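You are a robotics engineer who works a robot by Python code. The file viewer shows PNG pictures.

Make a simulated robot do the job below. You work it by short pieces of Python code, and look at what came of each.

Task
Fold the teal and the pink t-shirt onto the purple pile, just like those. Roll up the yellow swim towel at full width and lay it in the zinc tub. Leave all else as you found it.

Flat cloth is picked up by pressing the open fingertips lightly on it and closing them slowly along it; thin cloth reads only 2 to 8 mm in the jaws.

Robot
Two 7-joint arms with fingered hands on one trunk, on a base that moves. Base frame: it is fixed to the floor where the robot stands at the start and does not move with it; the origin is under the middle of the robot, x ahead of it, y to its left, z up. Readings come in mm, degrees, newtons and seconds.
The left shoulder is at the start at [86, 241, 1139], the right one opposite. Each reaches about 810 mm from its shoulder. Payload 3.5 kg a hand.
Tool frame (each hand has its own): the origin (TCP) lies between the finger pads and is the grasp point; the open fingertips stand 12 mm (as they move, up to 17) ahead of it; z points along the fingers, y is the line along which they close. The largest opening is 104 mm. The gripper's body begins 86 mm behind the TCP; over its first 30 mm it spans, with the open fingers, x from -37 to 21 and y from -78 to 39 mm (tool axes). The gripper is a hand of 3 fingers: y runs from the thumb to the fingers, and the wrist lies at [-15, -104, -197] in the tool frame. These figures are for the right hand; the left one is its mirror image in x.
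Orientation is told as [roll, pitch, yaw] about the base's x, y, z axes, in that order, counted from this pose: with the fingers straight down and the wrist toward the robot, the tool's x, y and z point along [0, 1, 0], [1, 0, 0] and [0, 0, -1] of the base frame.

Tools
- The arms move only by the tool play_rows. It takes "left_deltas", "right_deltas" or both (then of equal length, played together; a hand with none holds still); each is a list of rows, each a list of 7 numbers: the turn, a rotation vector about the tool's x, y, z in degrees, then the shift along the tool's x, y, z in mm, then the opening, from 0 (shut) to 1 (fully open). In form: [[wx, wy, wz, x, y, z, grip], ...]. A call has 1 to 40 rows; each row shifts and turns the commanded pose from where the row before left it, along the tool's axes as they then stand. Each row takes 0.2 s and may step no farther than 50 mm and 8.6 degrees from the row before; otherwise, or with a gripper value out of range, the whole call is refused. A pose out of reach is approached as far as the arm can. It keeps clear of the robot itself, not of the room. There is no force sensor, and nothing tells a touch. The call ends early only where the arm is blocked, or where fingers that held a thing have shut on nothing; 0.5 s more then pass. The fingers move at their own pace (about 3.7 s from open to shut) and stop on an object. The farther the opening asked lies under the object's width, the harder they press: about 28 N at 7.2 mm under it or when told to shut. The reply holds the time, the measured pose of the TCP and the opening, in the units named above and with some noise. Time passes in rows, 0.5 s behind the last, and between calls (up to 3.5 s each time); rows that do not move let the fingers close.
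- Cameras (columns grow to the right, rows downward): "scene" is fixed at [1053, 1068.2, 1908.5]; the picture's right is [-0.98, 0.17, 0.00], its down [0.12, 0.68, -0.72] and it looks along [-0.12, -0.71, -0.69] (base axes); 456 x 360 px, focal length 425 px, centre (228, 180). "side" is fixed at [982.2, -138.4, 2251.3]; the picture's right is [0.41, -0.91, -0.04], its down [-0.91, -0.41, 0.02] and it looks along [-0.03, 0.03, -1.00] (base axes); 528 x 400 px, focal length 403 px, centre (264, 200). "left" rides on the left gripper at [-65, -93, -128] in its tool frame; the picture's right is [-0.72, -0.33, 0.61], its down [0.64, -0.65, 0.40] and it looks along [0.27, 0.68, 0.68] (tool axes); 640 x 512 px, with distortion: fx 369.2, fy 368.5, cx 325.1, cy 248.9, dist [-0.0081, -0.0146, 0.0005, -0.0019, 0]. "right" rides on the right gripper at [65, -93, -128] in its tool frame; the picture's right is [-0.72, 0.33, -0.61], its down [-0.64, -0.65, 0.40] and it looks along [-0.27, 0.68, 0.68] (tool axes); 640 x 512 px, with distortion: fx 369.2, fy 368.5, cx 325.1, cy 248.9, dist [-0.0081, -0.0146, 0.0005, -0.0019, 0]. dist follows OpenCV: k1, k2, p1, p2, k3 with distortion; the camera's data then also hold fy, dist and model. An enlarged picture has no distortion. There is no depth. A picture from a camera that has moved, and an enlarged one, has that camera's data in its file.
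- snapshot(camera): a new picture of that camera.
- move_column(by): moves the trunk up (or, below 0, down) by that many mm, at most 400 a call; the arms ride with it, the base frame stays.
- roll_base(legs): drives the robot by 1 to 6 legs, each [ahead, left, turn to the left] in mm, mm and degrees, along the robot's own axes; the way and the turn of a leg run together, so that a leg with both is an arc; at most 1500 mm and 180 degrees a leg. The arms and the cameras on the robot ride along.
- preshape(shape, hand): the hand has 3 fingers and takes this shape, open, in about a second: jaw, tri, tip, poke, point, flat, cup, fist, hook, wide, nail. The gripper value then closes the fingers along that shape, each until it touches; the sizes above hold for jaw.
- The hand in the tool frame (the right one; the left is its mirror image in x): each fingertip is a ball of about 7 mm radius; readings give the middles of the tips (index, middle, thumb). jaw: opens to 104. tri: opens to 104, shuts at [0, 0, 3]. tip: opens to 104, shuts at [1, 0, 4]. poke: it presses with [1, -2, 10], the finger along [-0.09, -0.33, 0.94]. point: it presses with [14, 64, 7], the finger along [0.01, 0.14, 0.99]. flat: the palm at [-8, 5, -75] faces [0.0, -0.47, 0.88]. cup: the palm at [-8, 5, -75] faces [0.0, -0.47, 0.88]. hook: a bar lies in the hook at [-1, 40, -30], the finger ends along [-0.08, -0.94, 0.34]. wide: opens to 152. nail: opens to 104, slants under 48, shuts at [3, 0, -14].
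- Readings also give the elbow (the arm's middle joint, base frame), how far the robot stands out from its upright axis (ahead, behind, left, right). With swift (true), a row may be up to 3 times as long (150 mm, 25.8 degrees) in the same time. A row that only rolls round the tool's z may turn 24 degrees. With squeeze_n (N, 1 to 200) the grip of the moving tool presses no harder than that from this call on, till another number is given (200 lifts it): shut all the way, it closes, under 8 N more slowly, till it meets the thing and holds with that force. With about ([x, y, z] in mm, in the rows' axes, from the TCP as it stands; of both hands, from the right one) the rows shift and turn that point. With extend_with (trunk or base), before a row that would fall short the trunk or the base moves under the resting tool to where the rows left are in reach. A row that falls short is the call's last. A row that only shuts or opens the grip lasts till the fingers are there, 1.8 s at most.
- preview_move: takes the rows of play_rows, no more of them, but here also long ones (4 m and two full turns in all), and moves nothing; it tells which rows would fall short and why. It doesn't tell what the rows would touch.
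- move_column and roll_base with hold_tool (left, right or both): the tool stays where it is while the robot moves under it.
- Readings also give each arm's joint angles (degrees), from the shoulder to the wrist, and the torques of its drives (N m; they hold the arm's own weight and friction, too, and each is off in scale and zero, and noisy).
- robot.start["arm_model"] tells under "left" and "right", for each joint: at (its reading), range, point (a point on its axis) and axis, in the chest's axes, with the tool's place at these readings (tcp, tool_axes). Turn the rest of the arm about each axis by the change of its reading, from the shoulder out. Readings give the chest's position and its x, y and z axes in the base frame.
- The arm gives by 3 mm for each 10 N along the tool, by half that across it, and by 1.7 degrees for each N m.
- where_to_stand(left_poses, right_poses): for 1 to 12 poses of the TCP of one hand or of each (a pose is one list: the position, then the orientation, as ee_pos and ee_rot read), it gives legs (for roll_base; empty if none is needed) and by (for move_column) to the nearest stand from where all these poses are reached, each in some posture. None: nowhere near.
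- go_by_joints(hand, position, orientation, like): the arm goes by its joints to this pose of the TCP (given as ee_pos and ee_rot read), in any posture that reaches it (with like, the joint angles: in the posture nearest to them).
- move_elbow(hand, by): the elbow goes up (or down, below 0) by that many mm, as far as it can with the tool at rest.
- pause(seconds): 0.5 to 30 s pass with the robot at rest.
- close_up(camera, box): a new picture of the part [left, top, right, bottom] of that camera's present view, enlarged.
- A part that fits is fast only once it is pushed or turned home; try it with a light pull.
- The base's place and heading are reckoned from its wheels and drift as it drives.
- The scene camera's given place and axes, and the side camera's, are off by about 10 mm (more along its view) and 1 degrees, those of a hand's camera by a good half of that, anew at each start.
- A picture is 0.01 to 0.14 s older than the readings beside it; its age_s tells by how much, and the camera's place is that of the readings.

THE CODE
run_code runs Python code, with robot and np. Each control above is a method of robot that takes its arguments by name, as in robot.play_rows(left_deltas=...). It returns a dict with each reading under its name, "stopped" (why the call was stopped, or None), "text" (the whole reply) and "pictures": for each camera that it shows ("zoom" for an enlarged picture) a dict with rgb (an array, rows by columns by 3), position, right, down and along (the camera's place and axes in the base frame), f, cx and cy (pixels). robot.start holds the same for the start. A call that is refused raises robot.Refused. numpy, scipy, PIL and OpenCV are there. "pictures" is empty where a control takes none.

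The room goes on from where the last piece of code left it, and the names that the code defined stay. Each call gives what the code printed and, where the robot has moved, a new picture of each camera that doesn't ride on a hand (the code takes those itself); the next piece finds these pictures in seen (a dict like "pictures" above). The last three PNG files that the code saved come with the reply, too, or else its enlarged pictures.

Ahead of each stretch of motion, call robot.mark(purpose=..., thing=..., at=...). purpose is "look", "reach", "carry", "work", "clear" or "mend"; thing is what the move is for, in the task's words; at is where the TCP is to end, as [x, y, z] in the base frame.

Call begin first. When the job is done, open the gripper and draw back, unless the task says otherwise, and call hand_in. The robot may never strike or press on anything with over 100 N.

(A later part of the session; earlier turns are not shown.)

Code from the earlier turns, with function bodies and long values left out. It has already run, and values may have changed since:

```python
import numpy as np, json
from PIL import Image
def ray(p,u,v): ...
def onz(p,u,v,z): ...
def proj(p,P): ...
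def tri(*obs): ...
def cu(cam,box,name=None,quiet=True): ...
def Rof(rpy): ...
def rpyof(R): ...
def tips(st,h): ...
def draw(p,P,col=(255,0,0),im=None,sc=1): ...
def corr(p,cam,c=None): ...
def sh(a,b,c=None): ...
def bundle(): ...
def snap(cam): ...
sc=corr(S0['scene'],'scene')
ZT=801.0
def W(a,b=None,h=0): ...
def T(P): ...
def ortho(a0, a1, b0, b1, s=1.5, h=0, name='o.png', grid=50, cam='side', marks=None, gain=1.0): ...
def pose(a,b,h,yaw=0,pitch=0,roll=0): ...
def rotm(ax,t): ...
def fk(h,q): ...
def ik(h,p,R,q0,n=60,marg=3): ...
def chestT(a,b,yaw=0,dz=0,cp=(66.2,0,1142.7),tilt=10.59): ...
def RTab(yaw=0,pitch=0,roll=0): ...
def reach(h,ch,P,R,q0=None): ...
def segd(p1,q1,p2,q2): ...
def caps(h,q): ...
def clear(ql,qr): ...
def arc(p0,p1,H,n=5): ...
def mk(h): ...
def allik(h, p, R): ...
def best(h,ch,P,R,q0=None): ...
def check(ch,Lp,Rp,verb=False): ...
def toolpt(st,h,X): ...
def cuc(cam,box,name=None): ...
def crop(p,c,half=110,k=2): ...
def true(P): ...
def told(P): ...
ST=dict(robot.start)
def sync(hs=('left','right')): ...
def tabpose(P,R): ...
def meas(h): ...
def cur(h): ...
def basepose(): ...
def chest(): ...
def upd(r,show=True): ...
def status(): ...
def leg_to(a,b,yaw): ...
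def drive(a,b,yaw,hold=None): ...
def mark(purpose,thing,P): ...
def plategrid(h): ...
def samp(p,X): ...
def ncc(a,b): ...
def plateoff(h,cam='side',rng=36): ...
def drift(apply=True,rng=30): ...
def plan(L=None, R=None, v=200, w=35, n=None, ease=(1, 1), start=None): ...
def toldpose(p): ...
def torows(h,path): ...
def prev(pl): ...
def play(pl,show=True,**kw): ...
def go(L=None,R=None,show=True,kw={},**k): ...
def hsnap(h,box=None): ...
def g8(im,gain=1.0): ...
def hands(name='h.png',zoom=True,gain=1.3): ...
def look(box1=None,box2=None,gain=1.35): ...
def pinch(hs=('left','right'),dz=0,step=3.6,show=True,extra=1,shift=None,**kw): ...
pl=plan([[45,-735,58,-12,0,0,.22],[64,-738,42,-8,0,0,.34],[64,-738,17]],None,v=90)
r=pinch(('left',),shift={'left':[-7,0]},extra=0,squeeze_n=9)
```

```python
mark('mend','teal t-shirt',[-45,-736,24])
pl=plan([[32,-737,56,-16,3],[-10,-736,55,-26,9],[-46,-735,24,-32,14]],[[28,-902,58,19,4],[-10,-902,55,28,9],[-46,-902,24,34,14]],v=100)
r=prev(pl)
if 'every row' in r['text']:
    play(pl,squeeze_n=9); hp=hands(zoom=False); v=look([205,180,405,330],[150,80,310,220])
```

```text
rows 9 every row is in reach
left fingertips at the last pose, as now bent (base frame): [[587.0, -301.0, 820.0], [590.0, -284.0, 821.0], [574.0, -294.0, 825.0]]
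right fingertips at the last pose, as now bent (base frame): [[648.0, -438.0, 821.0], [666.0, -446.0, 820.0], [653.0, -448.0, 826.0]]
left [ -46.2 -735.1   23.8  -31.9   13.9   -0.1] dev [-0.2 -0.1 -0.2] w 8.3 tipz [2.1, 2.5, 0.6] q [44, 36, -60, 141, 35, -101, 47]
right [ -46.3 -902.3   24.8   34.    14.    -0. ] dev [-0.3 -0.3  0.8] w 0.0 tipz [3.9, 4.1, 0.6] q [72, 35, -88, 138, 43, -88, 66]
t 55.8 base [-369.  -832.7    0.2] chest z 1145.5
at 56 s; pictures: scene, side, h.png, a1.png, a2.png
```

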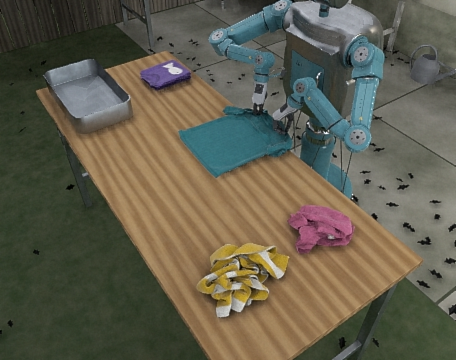

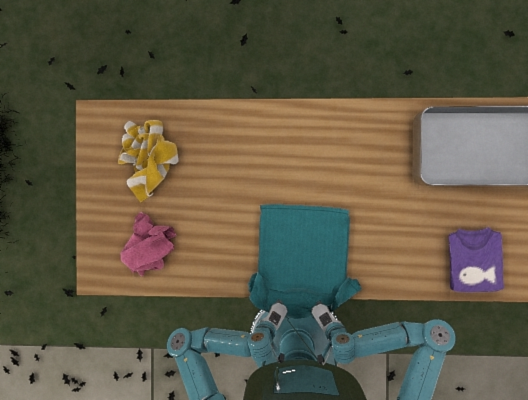

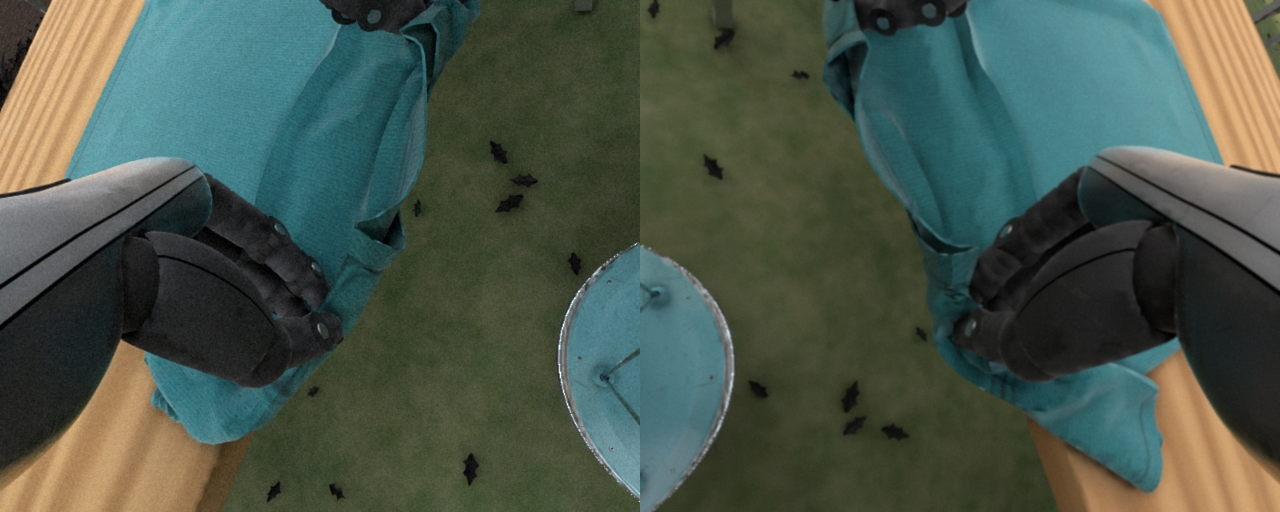

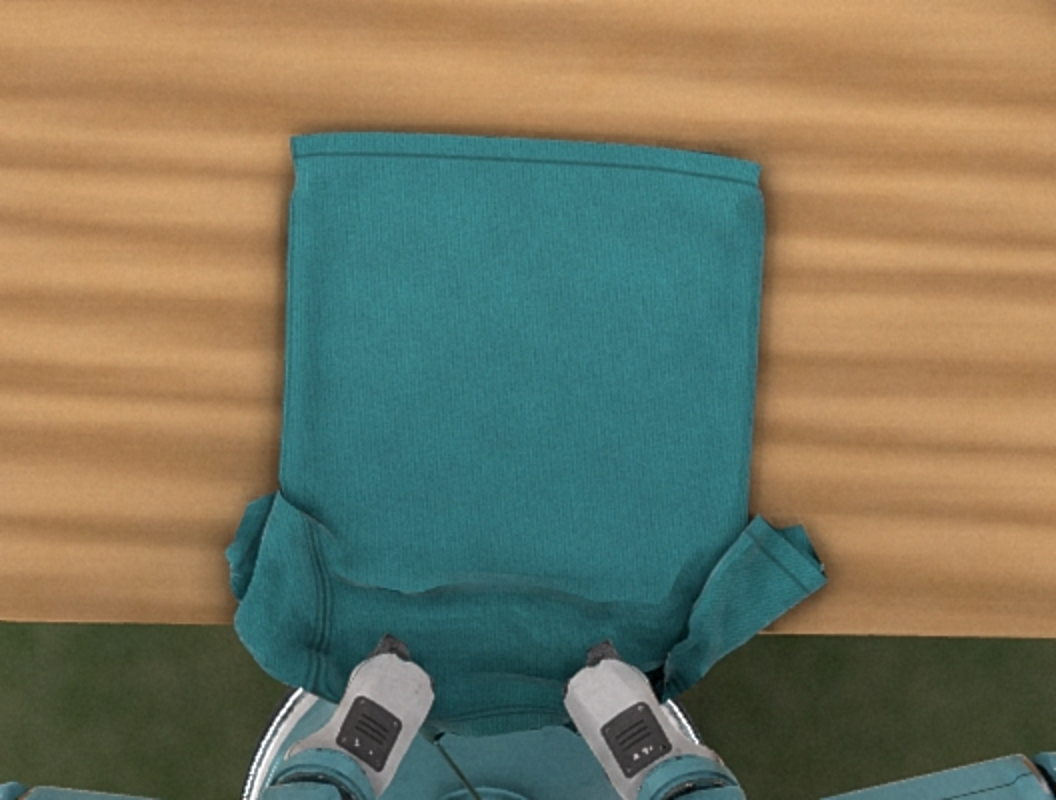

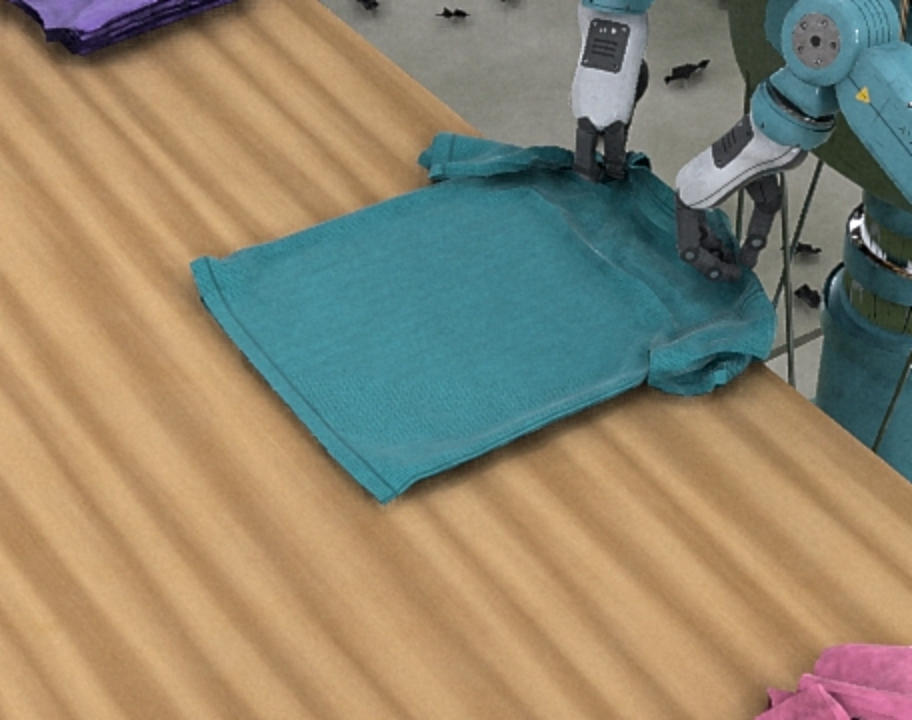

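```python
_=ortho(-60,380,-1090,-580,s=2,h=6,name='a1.png',grid=20,gain=1.4)
ch=chest()
for yw in (-45,-60,-75,-90):
    print(yw,best('left',ch,[310,-700,10],RTab(yw)))
for th,b0 in [(-25,220),(-30,250),(-30,300),(-35,300),(-40,330),(-45,370)]:
    for yf in (-60,-85):
      for yn in [(45,30),(80,60),(10,0)]:
        Lp=arc([410,140,10,yf],[410,25,15,yf],60); Rp=arc([130,220,10,yn[0]],[130,-40,15,yn[1]],120)
        print(th,b0,yf,yn,check(chestT(-245,b0,th),Lp,Rp),end=' | ')
      print()
```

```text
-45 (array([ 62.8,  -7.5,  11.3,  50.2,  13.9, -76.6, -49.4]), np.float64(15.46413100377459), 0)
-60 (array([ 71.2,  -1. ,   0.4,  32.8,  31.6, -75.1, -62.7]), np.float64(21.998353467526922), 0)
-75 (array([ 81.8,  -0.2,   0.1,  12. ,  36.6, -75.6, -81.8]), np.float64(22.80525550544108), np.float64(15.754854557855651))
-90 (array([ 82.3,  -0.2,   0.2,  12. ,  36.9, -85. , -93.5]), np.float64(22.777152537954628), np.float64(42.63297730931356))
-25 220 -60 (45, 30) (0, 16, -11, 59, 124) | -25 220 -60 (80, 60) (0, 16, -5, 59, 111) | -25 220 -60 (10, 0) (0, 14, -22, 59, 129) | 
-25 220 -85 (45, 30) (0, 15, -2, 38, 124) | -25 220 -85 (80, 60) (0, 15, 0, 38, 111) | -25 220 -85 (10, 0) (0, 14, -9, 38, 129) | 
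-30 250 -60 (45, 30) (0, 15, -15, 61, 118) | -30 250 -60 (80, 60) (0, 15, -9, 61, 104) | -30 250 -60 (10, 0) (0, 15, -26, 61, 124) | 
-30 250 -85 (45, 30) (0, 15, -7, 42, 118) | -30 250 -85 (80, 60) (0, 15, -5, 42, 104) | -30 250 -85 (10, 0) (0, 15, -13, 42, 124) | 
-30 300 -60 (45, 30) (0, 15, 36, 45, 117) | -30 300 -60 (80, 60) (0, 15, 41, 45, 103) | -30 300 -60 (10, 0) (0, 15, 26, 45, 125) | 
-30 300 -85 (45, 30) (5, 15, 40, 12, 117) | -30 300 -85 (80, 60) (5, 15, 42, 12, 103) | -30 300 -85 (10, 0) (5, 15, 32, 12, 125) | 
-35 300 -60 (45, 30) (0, 16, 4, 57, 112) | -35 300 -60 (80, 60) (0, 16, 10, 57, 97) | -35 300 -60 (10, 0) (0, 16, -5, 57, 120) | 
-35 300 -85 (45, 30) (0, 15, 9, 38, 112) | -35 300 -85 (80, 60) (0, 15, 11, 38, 97) | -35 300 -85 (10, 0) (0, 15, 2, 38, 120) | 
-40 330 -60 (45, 30) (0, 15, 1, 58, 105) | -40 330 -60 (80, 60) (0, 15, 7, 58, 88) | -40 330 -60 (10, 0) (0, 15, -8, 58, 114) | 
-40 330 -85 (45, 30) (0, 15, 6, 40, 105) | -40 330 -85 (80, 60) (0, 15, 9, 40, 88) | -40 330 -85 (10, 0) (0, 15, 0, 40, 114) | 
-45 370 -60 (45, 30) (0, 16, 18, 55, 98) | -45 370 -60 (80, 60) (0, 16, 23, 55, 83) | -45 370 -60 (10, 0) (0, 16, 8, 55, 108) | 
-45 370 -85 (45, 30) (0, 16, 13, 37, 98) | -45 370 -85 (80, 60) (0, 16, 15, 37, 79) | -45 370 -85 (10, 0) (0, 16, 5, 37, 108) |
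at 56 s; pictures: a1.png
```

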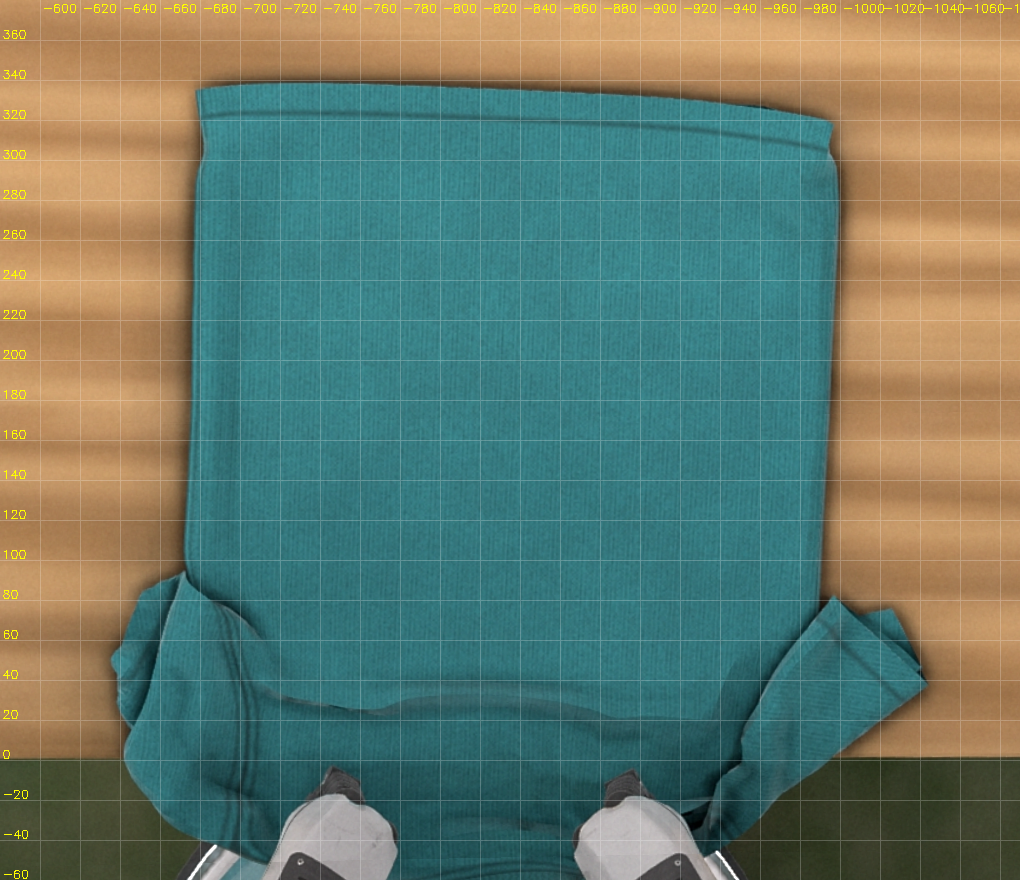

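```python
mark('reach','teal t-shirt',[312,-706,11])
pl=plan([[-46,-735,26,None,None,0,.2],[-30,-730,62,-35,10,0,.3],[200,-712,75,-52,0,0,.35],[312,-706,35,-60,0,0,.35],[312,-706,10.5]],None,v=170)
r=prev(pl)
if 'every row' in r['text']:
    play(pl); hp=hands()
```

```text
rows 19 every row is in reach
left fingertips at the last pose, as now bent (base frame): [[895.0, -125.0, 808.0], [905.0, -111.0, 808.0], [887.0, -112.0, 810.0]]
left [ 312.1 -706.1   12.5  -60.1   -0.3    0.1] dev [ 0.1 -0.1  2. ] w 35.6 tipz [3.1, 4.2, 3.6] q [77, 9, -46, 31, 74, -64, -55]
right [ -46.5 -901.9   24.8   34.    13.9    0. ] dev [-0.5  0.1  0.8] w 0.0 tipz [3.9, 4.1, 0.6] q [72, 34, -88, 138, 43, -88, 67]
t 60.8 base [-369.  -832.7    0.2] chest z 1145.6
at 61 s; pictures: scene, side, h.png
```

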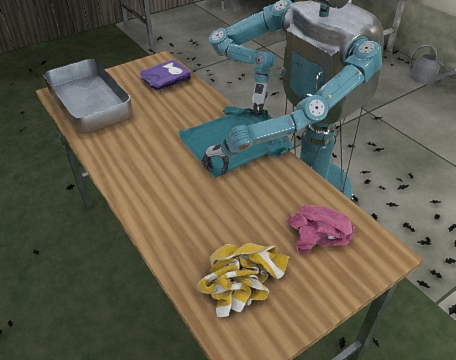

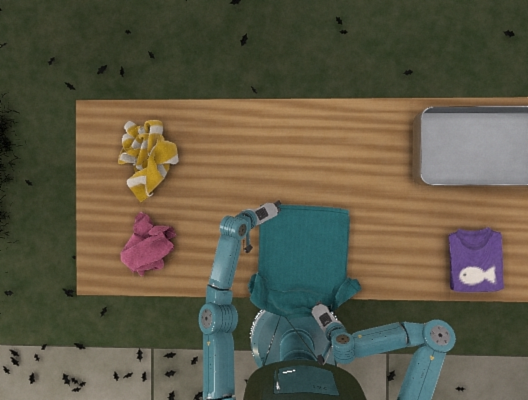

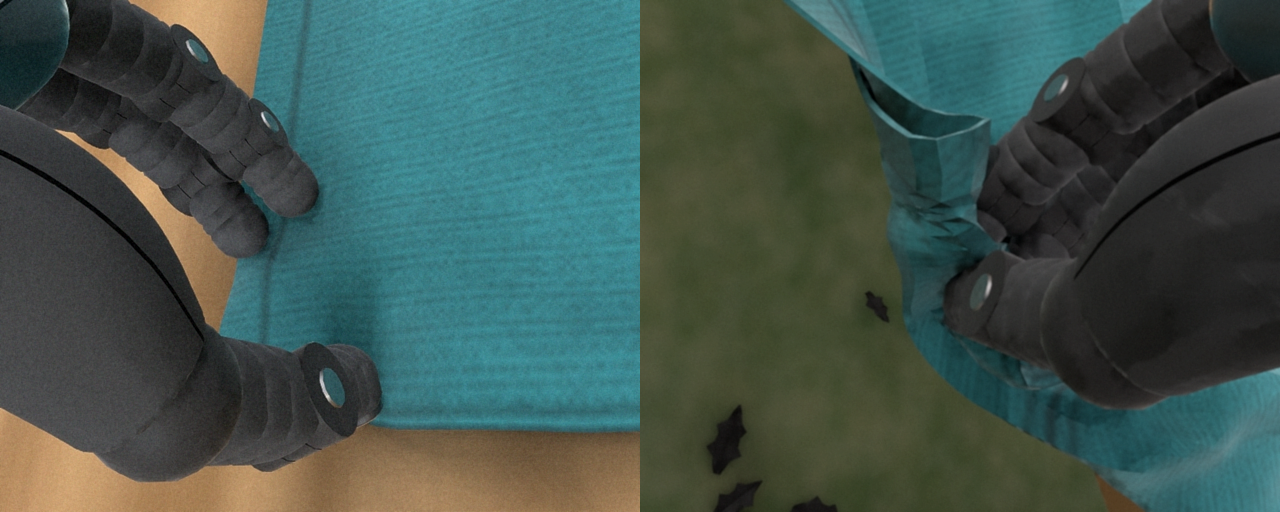

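```python
mark('reach','teal t-shirt',[295,-970,11])
pl=plan(None,[[-46,-902,26,None,None,0,.2],[-30,-908,62,35,10,0,.3],[190,-960,75,45,0,0,.35],[295,-970,35,50,0,0,.35],[295,-970,10.5]],v=170)
r=prev(pl)
if 'every row' in r['text']:
    play(pl); pinch(extra=0,squeeze_n=9); hp=hands(); print(ST['left_fingertips'],ST['right_fingertips'])
```

```text
rows 19 every row is in reach
right fingertips at the last pose, as now bent (base frame): [[985.0, -355.0, 808.0], [1003.0, -357.0, 808.0], [991.0, -365.0, 811.0]]
left [ 312.4 -706.    12.6  -60.    -0.3    0.2] dev [ 0.4 -0.   2.1] w 37.2 tipz [3.9, 3.0, 3.6] q [77, 9, -45, 31, 74, -64, -55]
right [ 294.8 -970.1   12.6   50.    -0.2    0. ] dev [-0.2 -0.1  2.1] w 35.6 tipz [3.8, 3.8, 3.1] q [79, 24, -74, 55, 86, -50, -28]
t 66.0 base [-369.  -832.7    0.2] chest z 1146.1
left [ 311.5 -706.3   11.9  -60.    -0.1    0. ] dev [-0.5 -0.3  1.4] w 10.5 tipz [3.5, 2.6, 0.9] q [77, 9, -46, 31, 74, -64, -55]
right [ 294.4 -970.    11.5   50.    -0.1    0. ] dev [-0.6 -0.   1. ] w 12.9 tipz [2.1, 2.1, -0.1] q [79, 24, -74, 55, 86, -50, -27]
t 68.7 base [-369.  -832.7    0.2] chest z 1146.0
[[-6.7, 9.2, 3.5], [11.0, 12.0, 2.6], [-1.6, -6.7, 0.9]] [[6.3, 8.5, 2.1], [-10.8, 12.9, 2.1], [0.7, -6.1, -0.1]]
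at 69 s; pictures: scene, side, h.png
```

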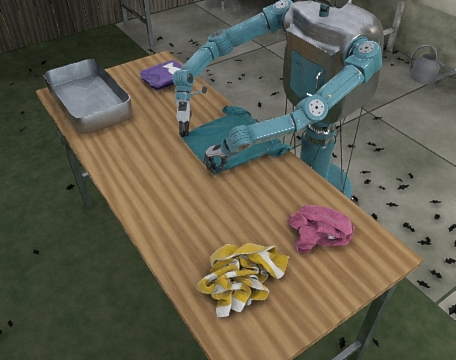

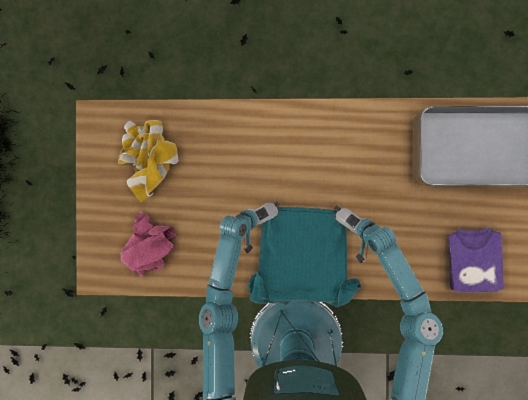

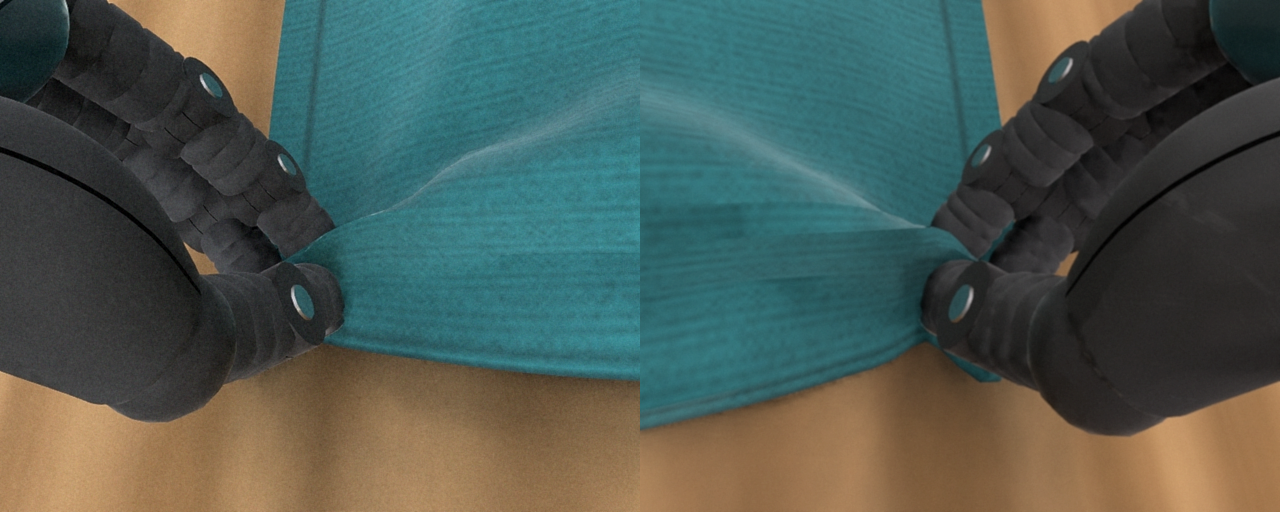

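```python
mark('work','teal t-shirt',[435,-708,20])
go([[312,-708,20]],[[305,-968,20]],v=60,show=False)
b=basepose(); r=drive(b[0]+122,b[1],b[2])
drift(rng=14)
_=ortho(-40,480,-1110,-560,s=2,h=6,name='a1.png',grid=20,gain=1.4); v=look(None,[140,90,300,220])
```

```text
left [ 435.2 -706.6   19.8  -60.     0.     0. ] dev [0. 0. 0.] w 9.7 tipz [3.5, 2.5, 0.9] q [77, 10, -46, 33, 73, -65, -53]
right [ 427.8 -966.9   20.1   50.    -0.1    0. ] dev [0. 0. 0.] w 7.1 tipz [3.2, 2.2, 1.4] q [80, 22, -73, 51, 87, -52, -29]
t 72.0 base [-247.5 -833.3    0.1] chest z 1145.9
left offset (a,b) [-1.7 -1.9] ncc 0.81
right offset (a,b) [-2.6 -1.9] ncc 0.92
turn -0.14 base [-249.7 -833.5   -0.1]
at 72 s; pictures: scene, side, a1.png, a2.png
```

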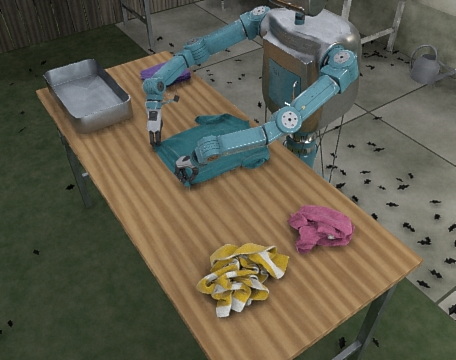

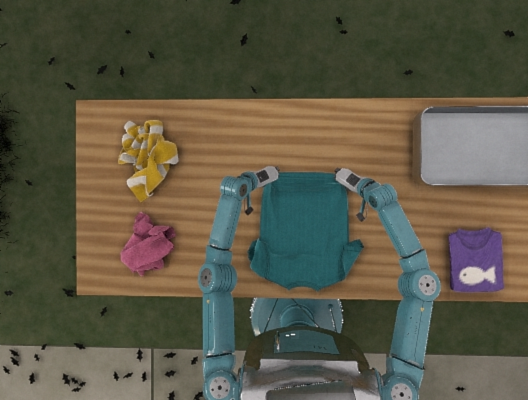

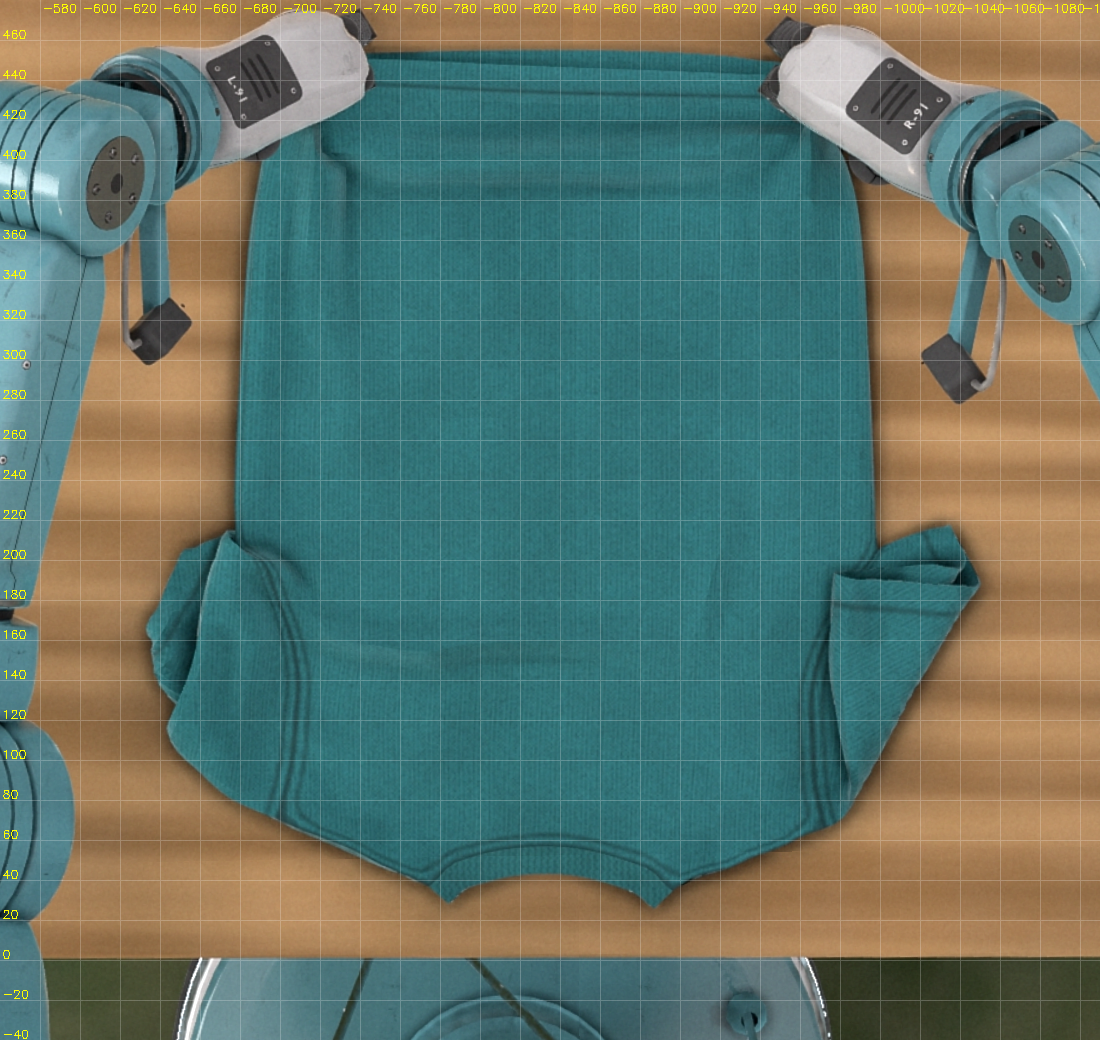

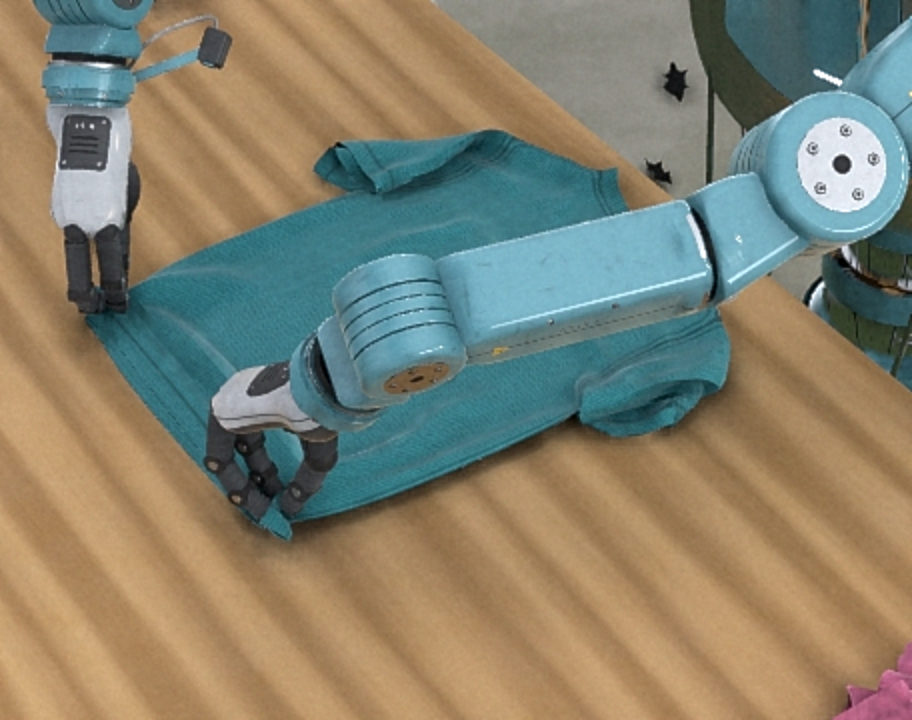

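```python
_=ortho(60,240,-760,-590,s=4.5,h=10,name='a1.png',grid=20,gain=1.6)
c=proj(sc,W(160,-660,10))[0]; pS=cuc('scene',[c[0]-38,c[1]-30,c[0]+38,c[1]+30]); qS=crop(pS,proj(pS,W(160,-660,10))[0],120,4); Image.fromarray(g8(qS['rgb'],1.5)).save('a2.png')
hp=hands(zoom=False)
```

```text
at 72 s; pictures: a1.png, a2.png, h.png
```

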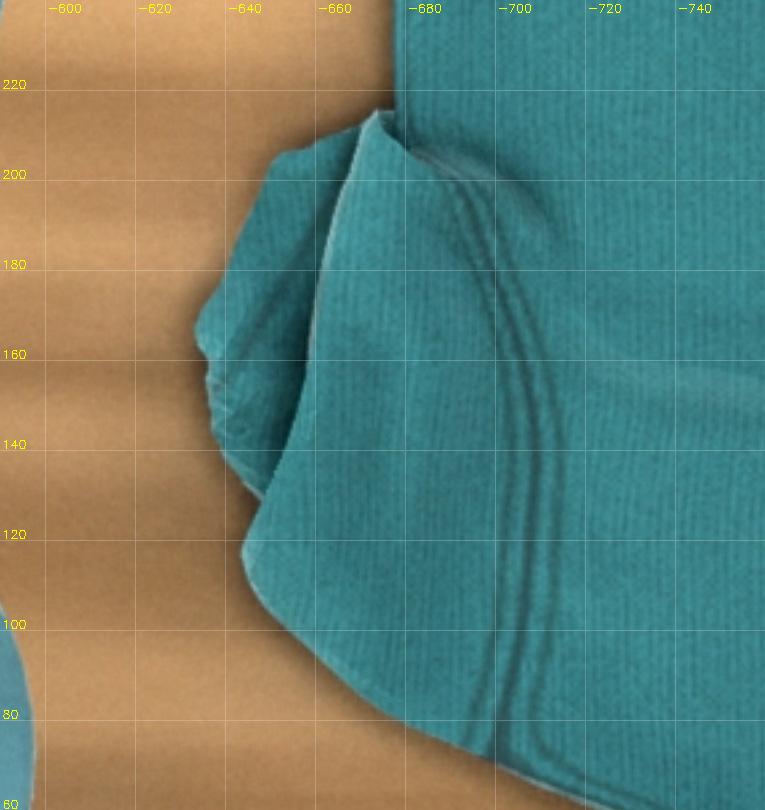

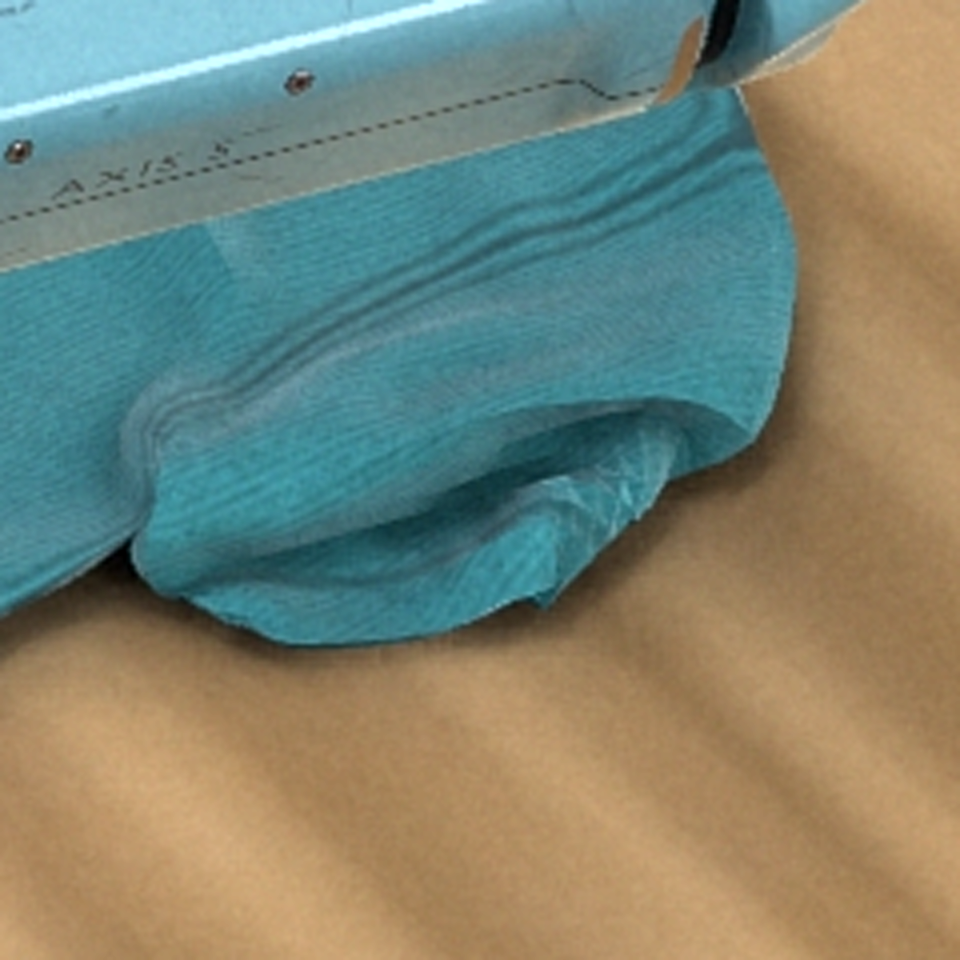

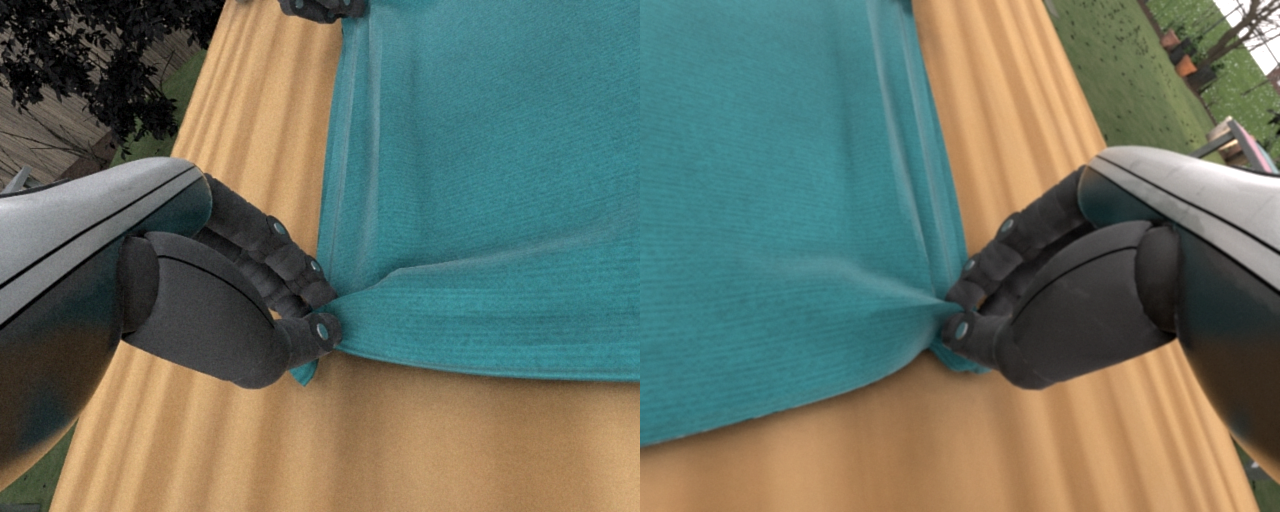

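```python
def best(h,ch,P,R,q0=None):
    Q,mg,el,short=allik(h,ch[1].T@(W(P)-ch[0]),ch[1].T@R)
    sg=1 if h=='left' else -1
    elz=(el@ch[1].T+ch[0])[:,2]-ZT
    ok=(Q[:,5]<10)&(np.abs(Q[:,1])<110)
    sc_=np.minimum(mg,15)-1000*(~ok)-np.maximum(0,130-elz)*.3-np.maximum(0,200-sg*el[:,1])*.05-.01*np.abs(el[:,2]+80)
    if q0 is not None: sc_=sc_-.03*np.abs(Q-q0).max(1)
    i=np.argmax(sc_); return Q[i],mg[i],short
bc=-837
for th in (20,30,40):
    for b0 in (-40,-80,-120,-160):
        Rp=arc([425,bc+150,10,75,0],[425,bc+50,22,75,-35],45); Lp=arc([175,bc+190,10,-12,0,0],[178,bc-30,25,-25,0,20],100)
        print(th,b0,check(chestT(-235,bc+b0,th),Lp,Rp),end=' | ')
    print()
```

```text
20 -40 (0, 15, 102, 29, 125) | 20 -80 (13, 14, 102, 12, 125) | 20 -120 (35, 12, 102, 12, 126) | 20 -160 (60, 9, 102, 12, 127) | 
30 -40 (0, 6, 102, 58, 114) | 30 -80 (0, 13, 102, 47, 114) | 30 -120 (0, 17, 102, 29, 116) | 30 -160 (16, 19, 102, 12, 116) | 
40 -40 (0, -2, 89, 74, 103) | 40 -80 (0, 4, 102, 67, 104) | 40 -120 (0, 10, 102, 58, 105) | 40 -160 (0, 17, 102, 45, 105) |
at 72 s; pictures: none, as the robot has not moved
```

```python
mark('clear','teal t-shirt',[415,-708,90])
l=cur('left');r_=cur('right')
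pl=plan([[l[0],l[1],13.5],[l[0],l[1],13.5,None,None,None,.33],[l[0]-15,l[1],90,-45,0,0,.35]],[[r_[0],r_[1],13.5],[r_[0],r_[1],13.5,None,None,None,.33],[r_[0]-15,r_[1],90,45,0,0,.35]],v=130)
r=prev(pl); play(pl,False)
mark('reach','teal t-shirt',[425,-688,11])
drive(-240,-957,35); drift(rng=20)
_=ortho(0,480,-1090,-580,s=2,h=6,name='a1.png',grid=20,gain=1.4)
```

```text
rows 12 every row is in reach
left fingertips at the last pose, as now bent (base frame): [[997.0, -79.0, 888.0], [1004.0, -63.0, 888.0], [985.0, -69.0, 890.0]]
right fingertips at the last pose, as now bent (base frame): [[1092.0, -299.0, 888.0], [1108.0, -305.0, 889.0], [1092.0, -314.0, 890.0]]
left [ 222.2 -458.8   90.4   -8.6   -0.1   -0.2] dev [0. 0. 0.] w 36.3 tipz [3.4, 4.5, 3.0] q [74, 20, -47, 64, 62, -70, -16]
right [ 370.4 -672.7   90.2   81.5   -0.1   -0.2] dev [0. 0. 0.] w 35.6 tipz [4.4, 3.7, 3.2] q [86, 29, -73, 67, 81, -57, -11]
t 78.2 base [-242.4 -957.7   36.3] chest z 1145.9
left offset (a,b) [ 8.5 -6.5] ncc 0.88
right offset (a,b) [ 5.4 -8.6] ncc 0.89
turn -0.59 base [-239.4 -959.7   35.8]
at 78 s; pictures: scene, side, a1.png
```

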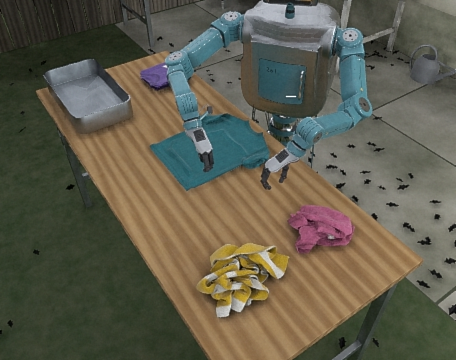

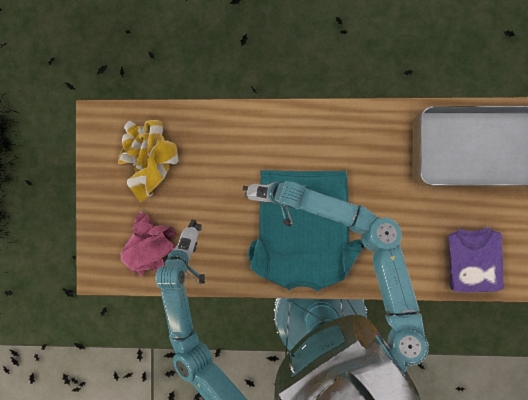

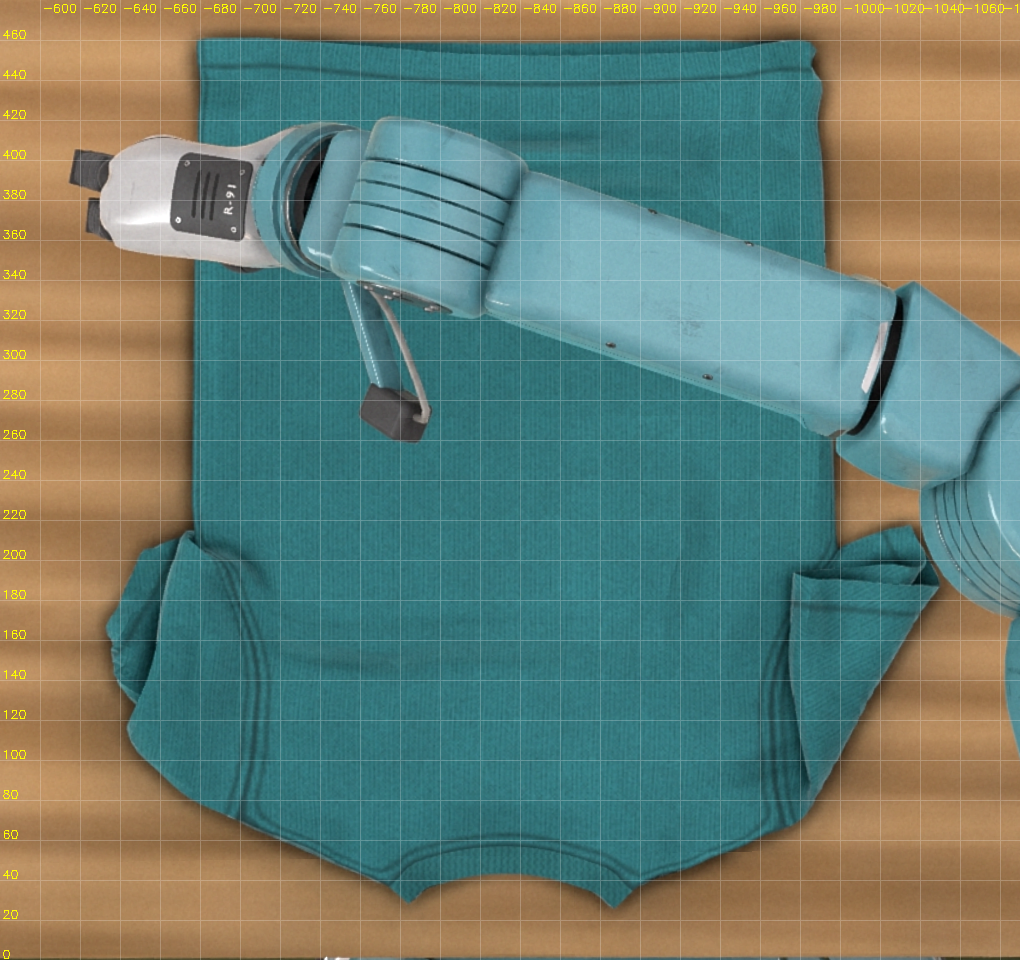

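```python
mark('reach','teal t-shirt',[432,-691,11])
pl=plan([[185,-610,65,-12,0,0,.33],[176,-648,36],[176,-648,11]],[[420,-688,60,84,0,0,.26],[432,-691,32,85,0,0,.25],[432,-691,10.5]],v=150)
r=prev(pl)
if 'every row' in r['text']:
    play(pl); hp=hands()
```

```text
rows 10 every row is in reach
left fingertips at the last pose, as now bent (base frame): [[763.0, -115.0, 808.0], [759.0, -99.0, 808.0], [712.0, -122.0, 809.0]]
right fingertips at the last pose, as now bent (base frame): [[972.0, -22.0, 807.0], [988.0, -16.0, 807.0], [996.0, -67.0, 808.0]]
left [ 175.6 -648.2   11.6  -12.1   -0.1    0.2] dev [-0.4 -0.2  0.6] w 35.7 tipz [4.2, 3.7, 3.0] q [55, 20, -57, 99, 41, -70, 12]
right [ 431.9 -691.3   11.9   85.     0.1   -0.1] dev [-0.1 -0.3  1.4] w 27.7 tipz [4.0, 3.0, 2.4] q [81, 16, -66, 31, 91, -55, -46]
t 80.7 base [-239.4 -959.8   35.8] chest z 1146.1
at 81 s; pictures: scene, side, h.png
```

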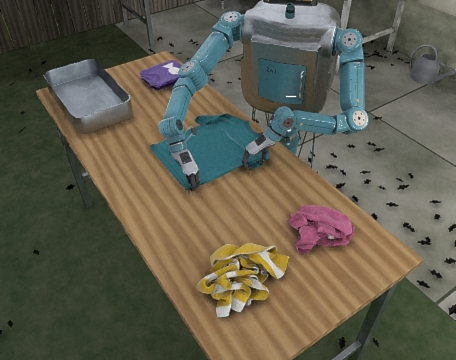

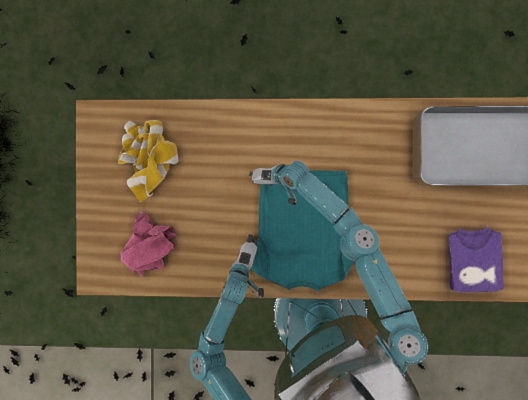

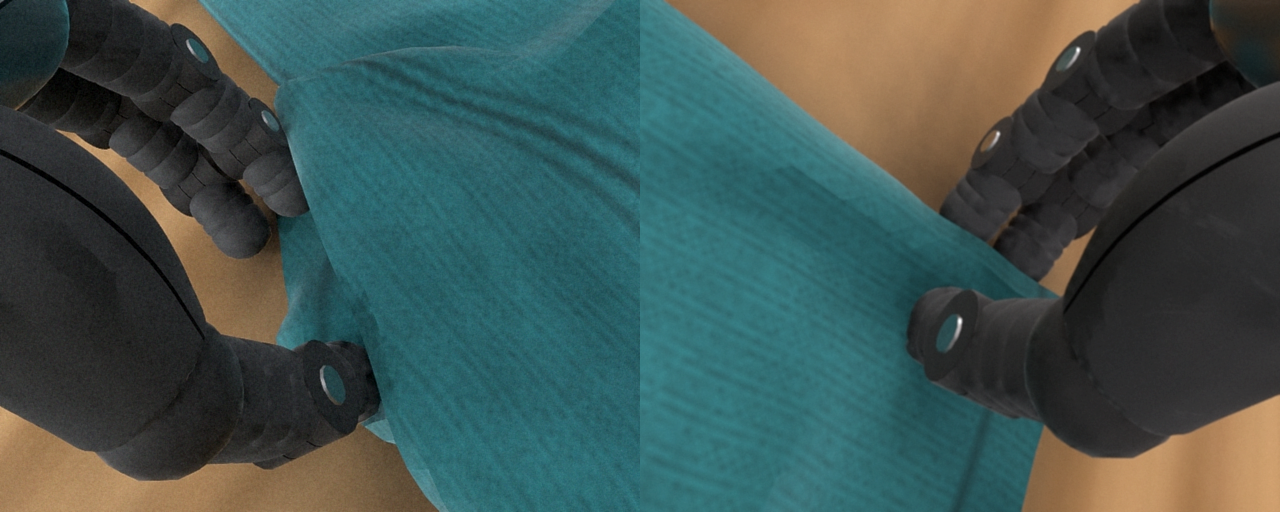

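```python
r=pinch(dz=-0.6,extra=0,squeeze_n=9,shift={'left':[0,-2]}); hp=hands(); print(ST['left_fingertips'],ST['right_fingertips'])
```

```text
left [ 175.4 -650.    10.6  -12.1   -0.2    0.1] dev [-0.6 -0.   0.2] w 9.5 tipz [3.2, 2.8, 0.6] q [55, 20, -57, 99, 41, -70, 12]
right [ 431.9 -691.5   10.9   85.     0.2   -0.1] dev [-0.1 -0.5  1. ] w 11.1 tipz [3.2, 3.6, 0.9] q [81, 16, -66, 31, 91, -55, -46]
t 84.7 base [-239.4 -959.8   35.8] chest z 1146.0
[[-6.1, 9.5, 3.2], [10.7, 10.2, 2.8], [-1.5, -4.8, 0.6]] [[5.7, 7.9, 3.2], [-11.6, 10.6, 3.6], [0.6, -7.6, 0.9]]
at 85 s; pictures: scene, side, h.png
```

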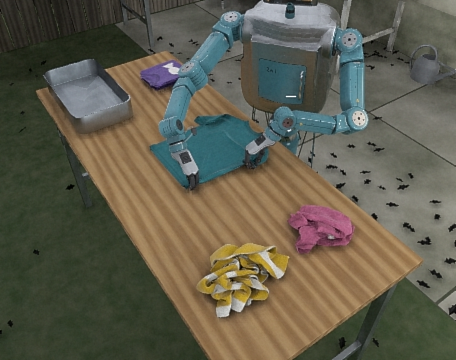

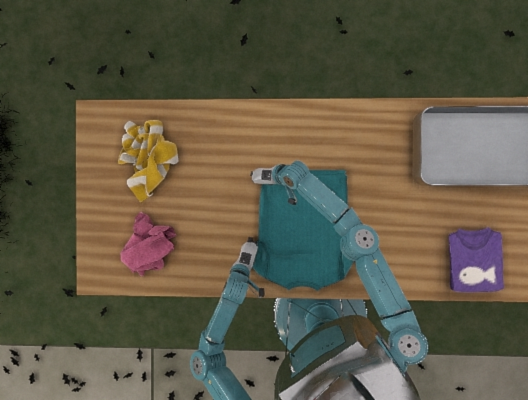

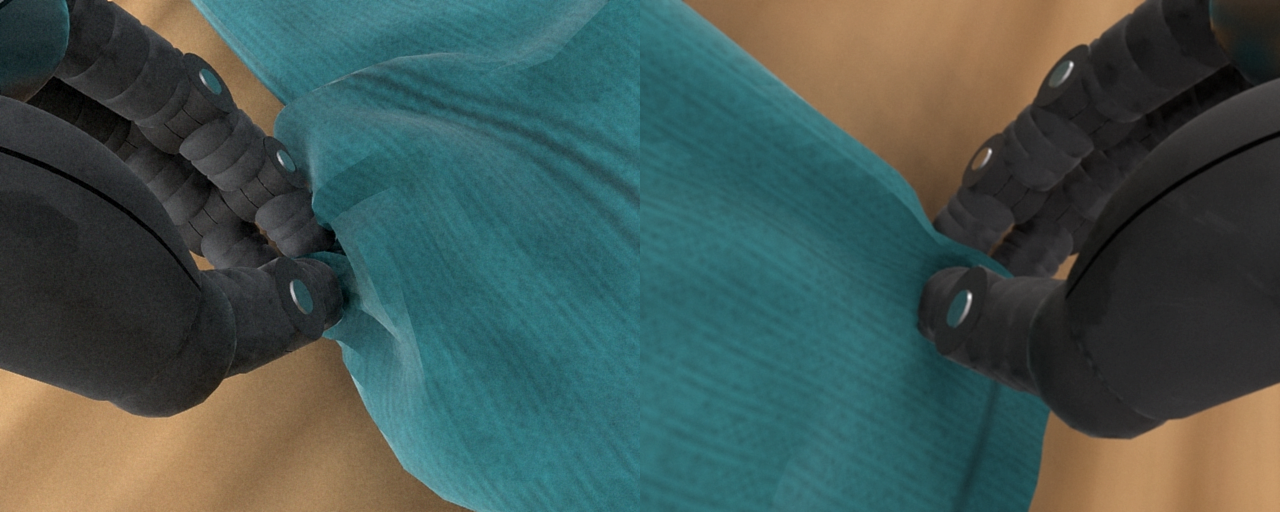

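```python
mark('work','teal t-shirt',[172,-740,130])
pl=plan([[170,-632,45,-12,0,0],[170,-665,100,-14,0,5],[172,-745,130,-18,0,12]],[[432,-692,22,85,0],[432,-706,45,85,-6],[432,-738,62,85,-18]],v=120)
r=prev(pl)
if 'every row' in r['text']:
    play(pl); hp=hands(zoom=False); v=look([215,150,395,310],[140,90,300,220])
```

```text
rows 10 every row is in reach
left fingertips at the last pose, as now bent (base frame): [[787.0, -208.0, 927.0], [784.0, -192.0, 930.0], [771.0, -206.0, 930.0]]
right fingertips at the last pose, as now bent (base frame): [[999.0, -79.0, 862.0], [1014.0, -71.0, 863.0], [1009.0, -92.0, 859.0]]
left [ 172.1 -745.   130.5  -18.    -0.1   12. ] dev [0.1 0.  0.5] w 9.7 tipz [3.2, 2.8, 0.6] q [70, 7, -63, 111, 37, -93, 24]
right [ 432.  -738.2   61.8   85.3  -17.8    0.2] dev [-0.  -0.2 -0.2] w 6.6 tipz [3.2, 3.2, 1.6] q [70, 39, -58, 65, 100, -46, -45]
t 87.1 base [-239.4 -959.8   35.8] chest z 1145.9
at 88 s; pictures: scene, side, h.png, a1.png, a2.png
```

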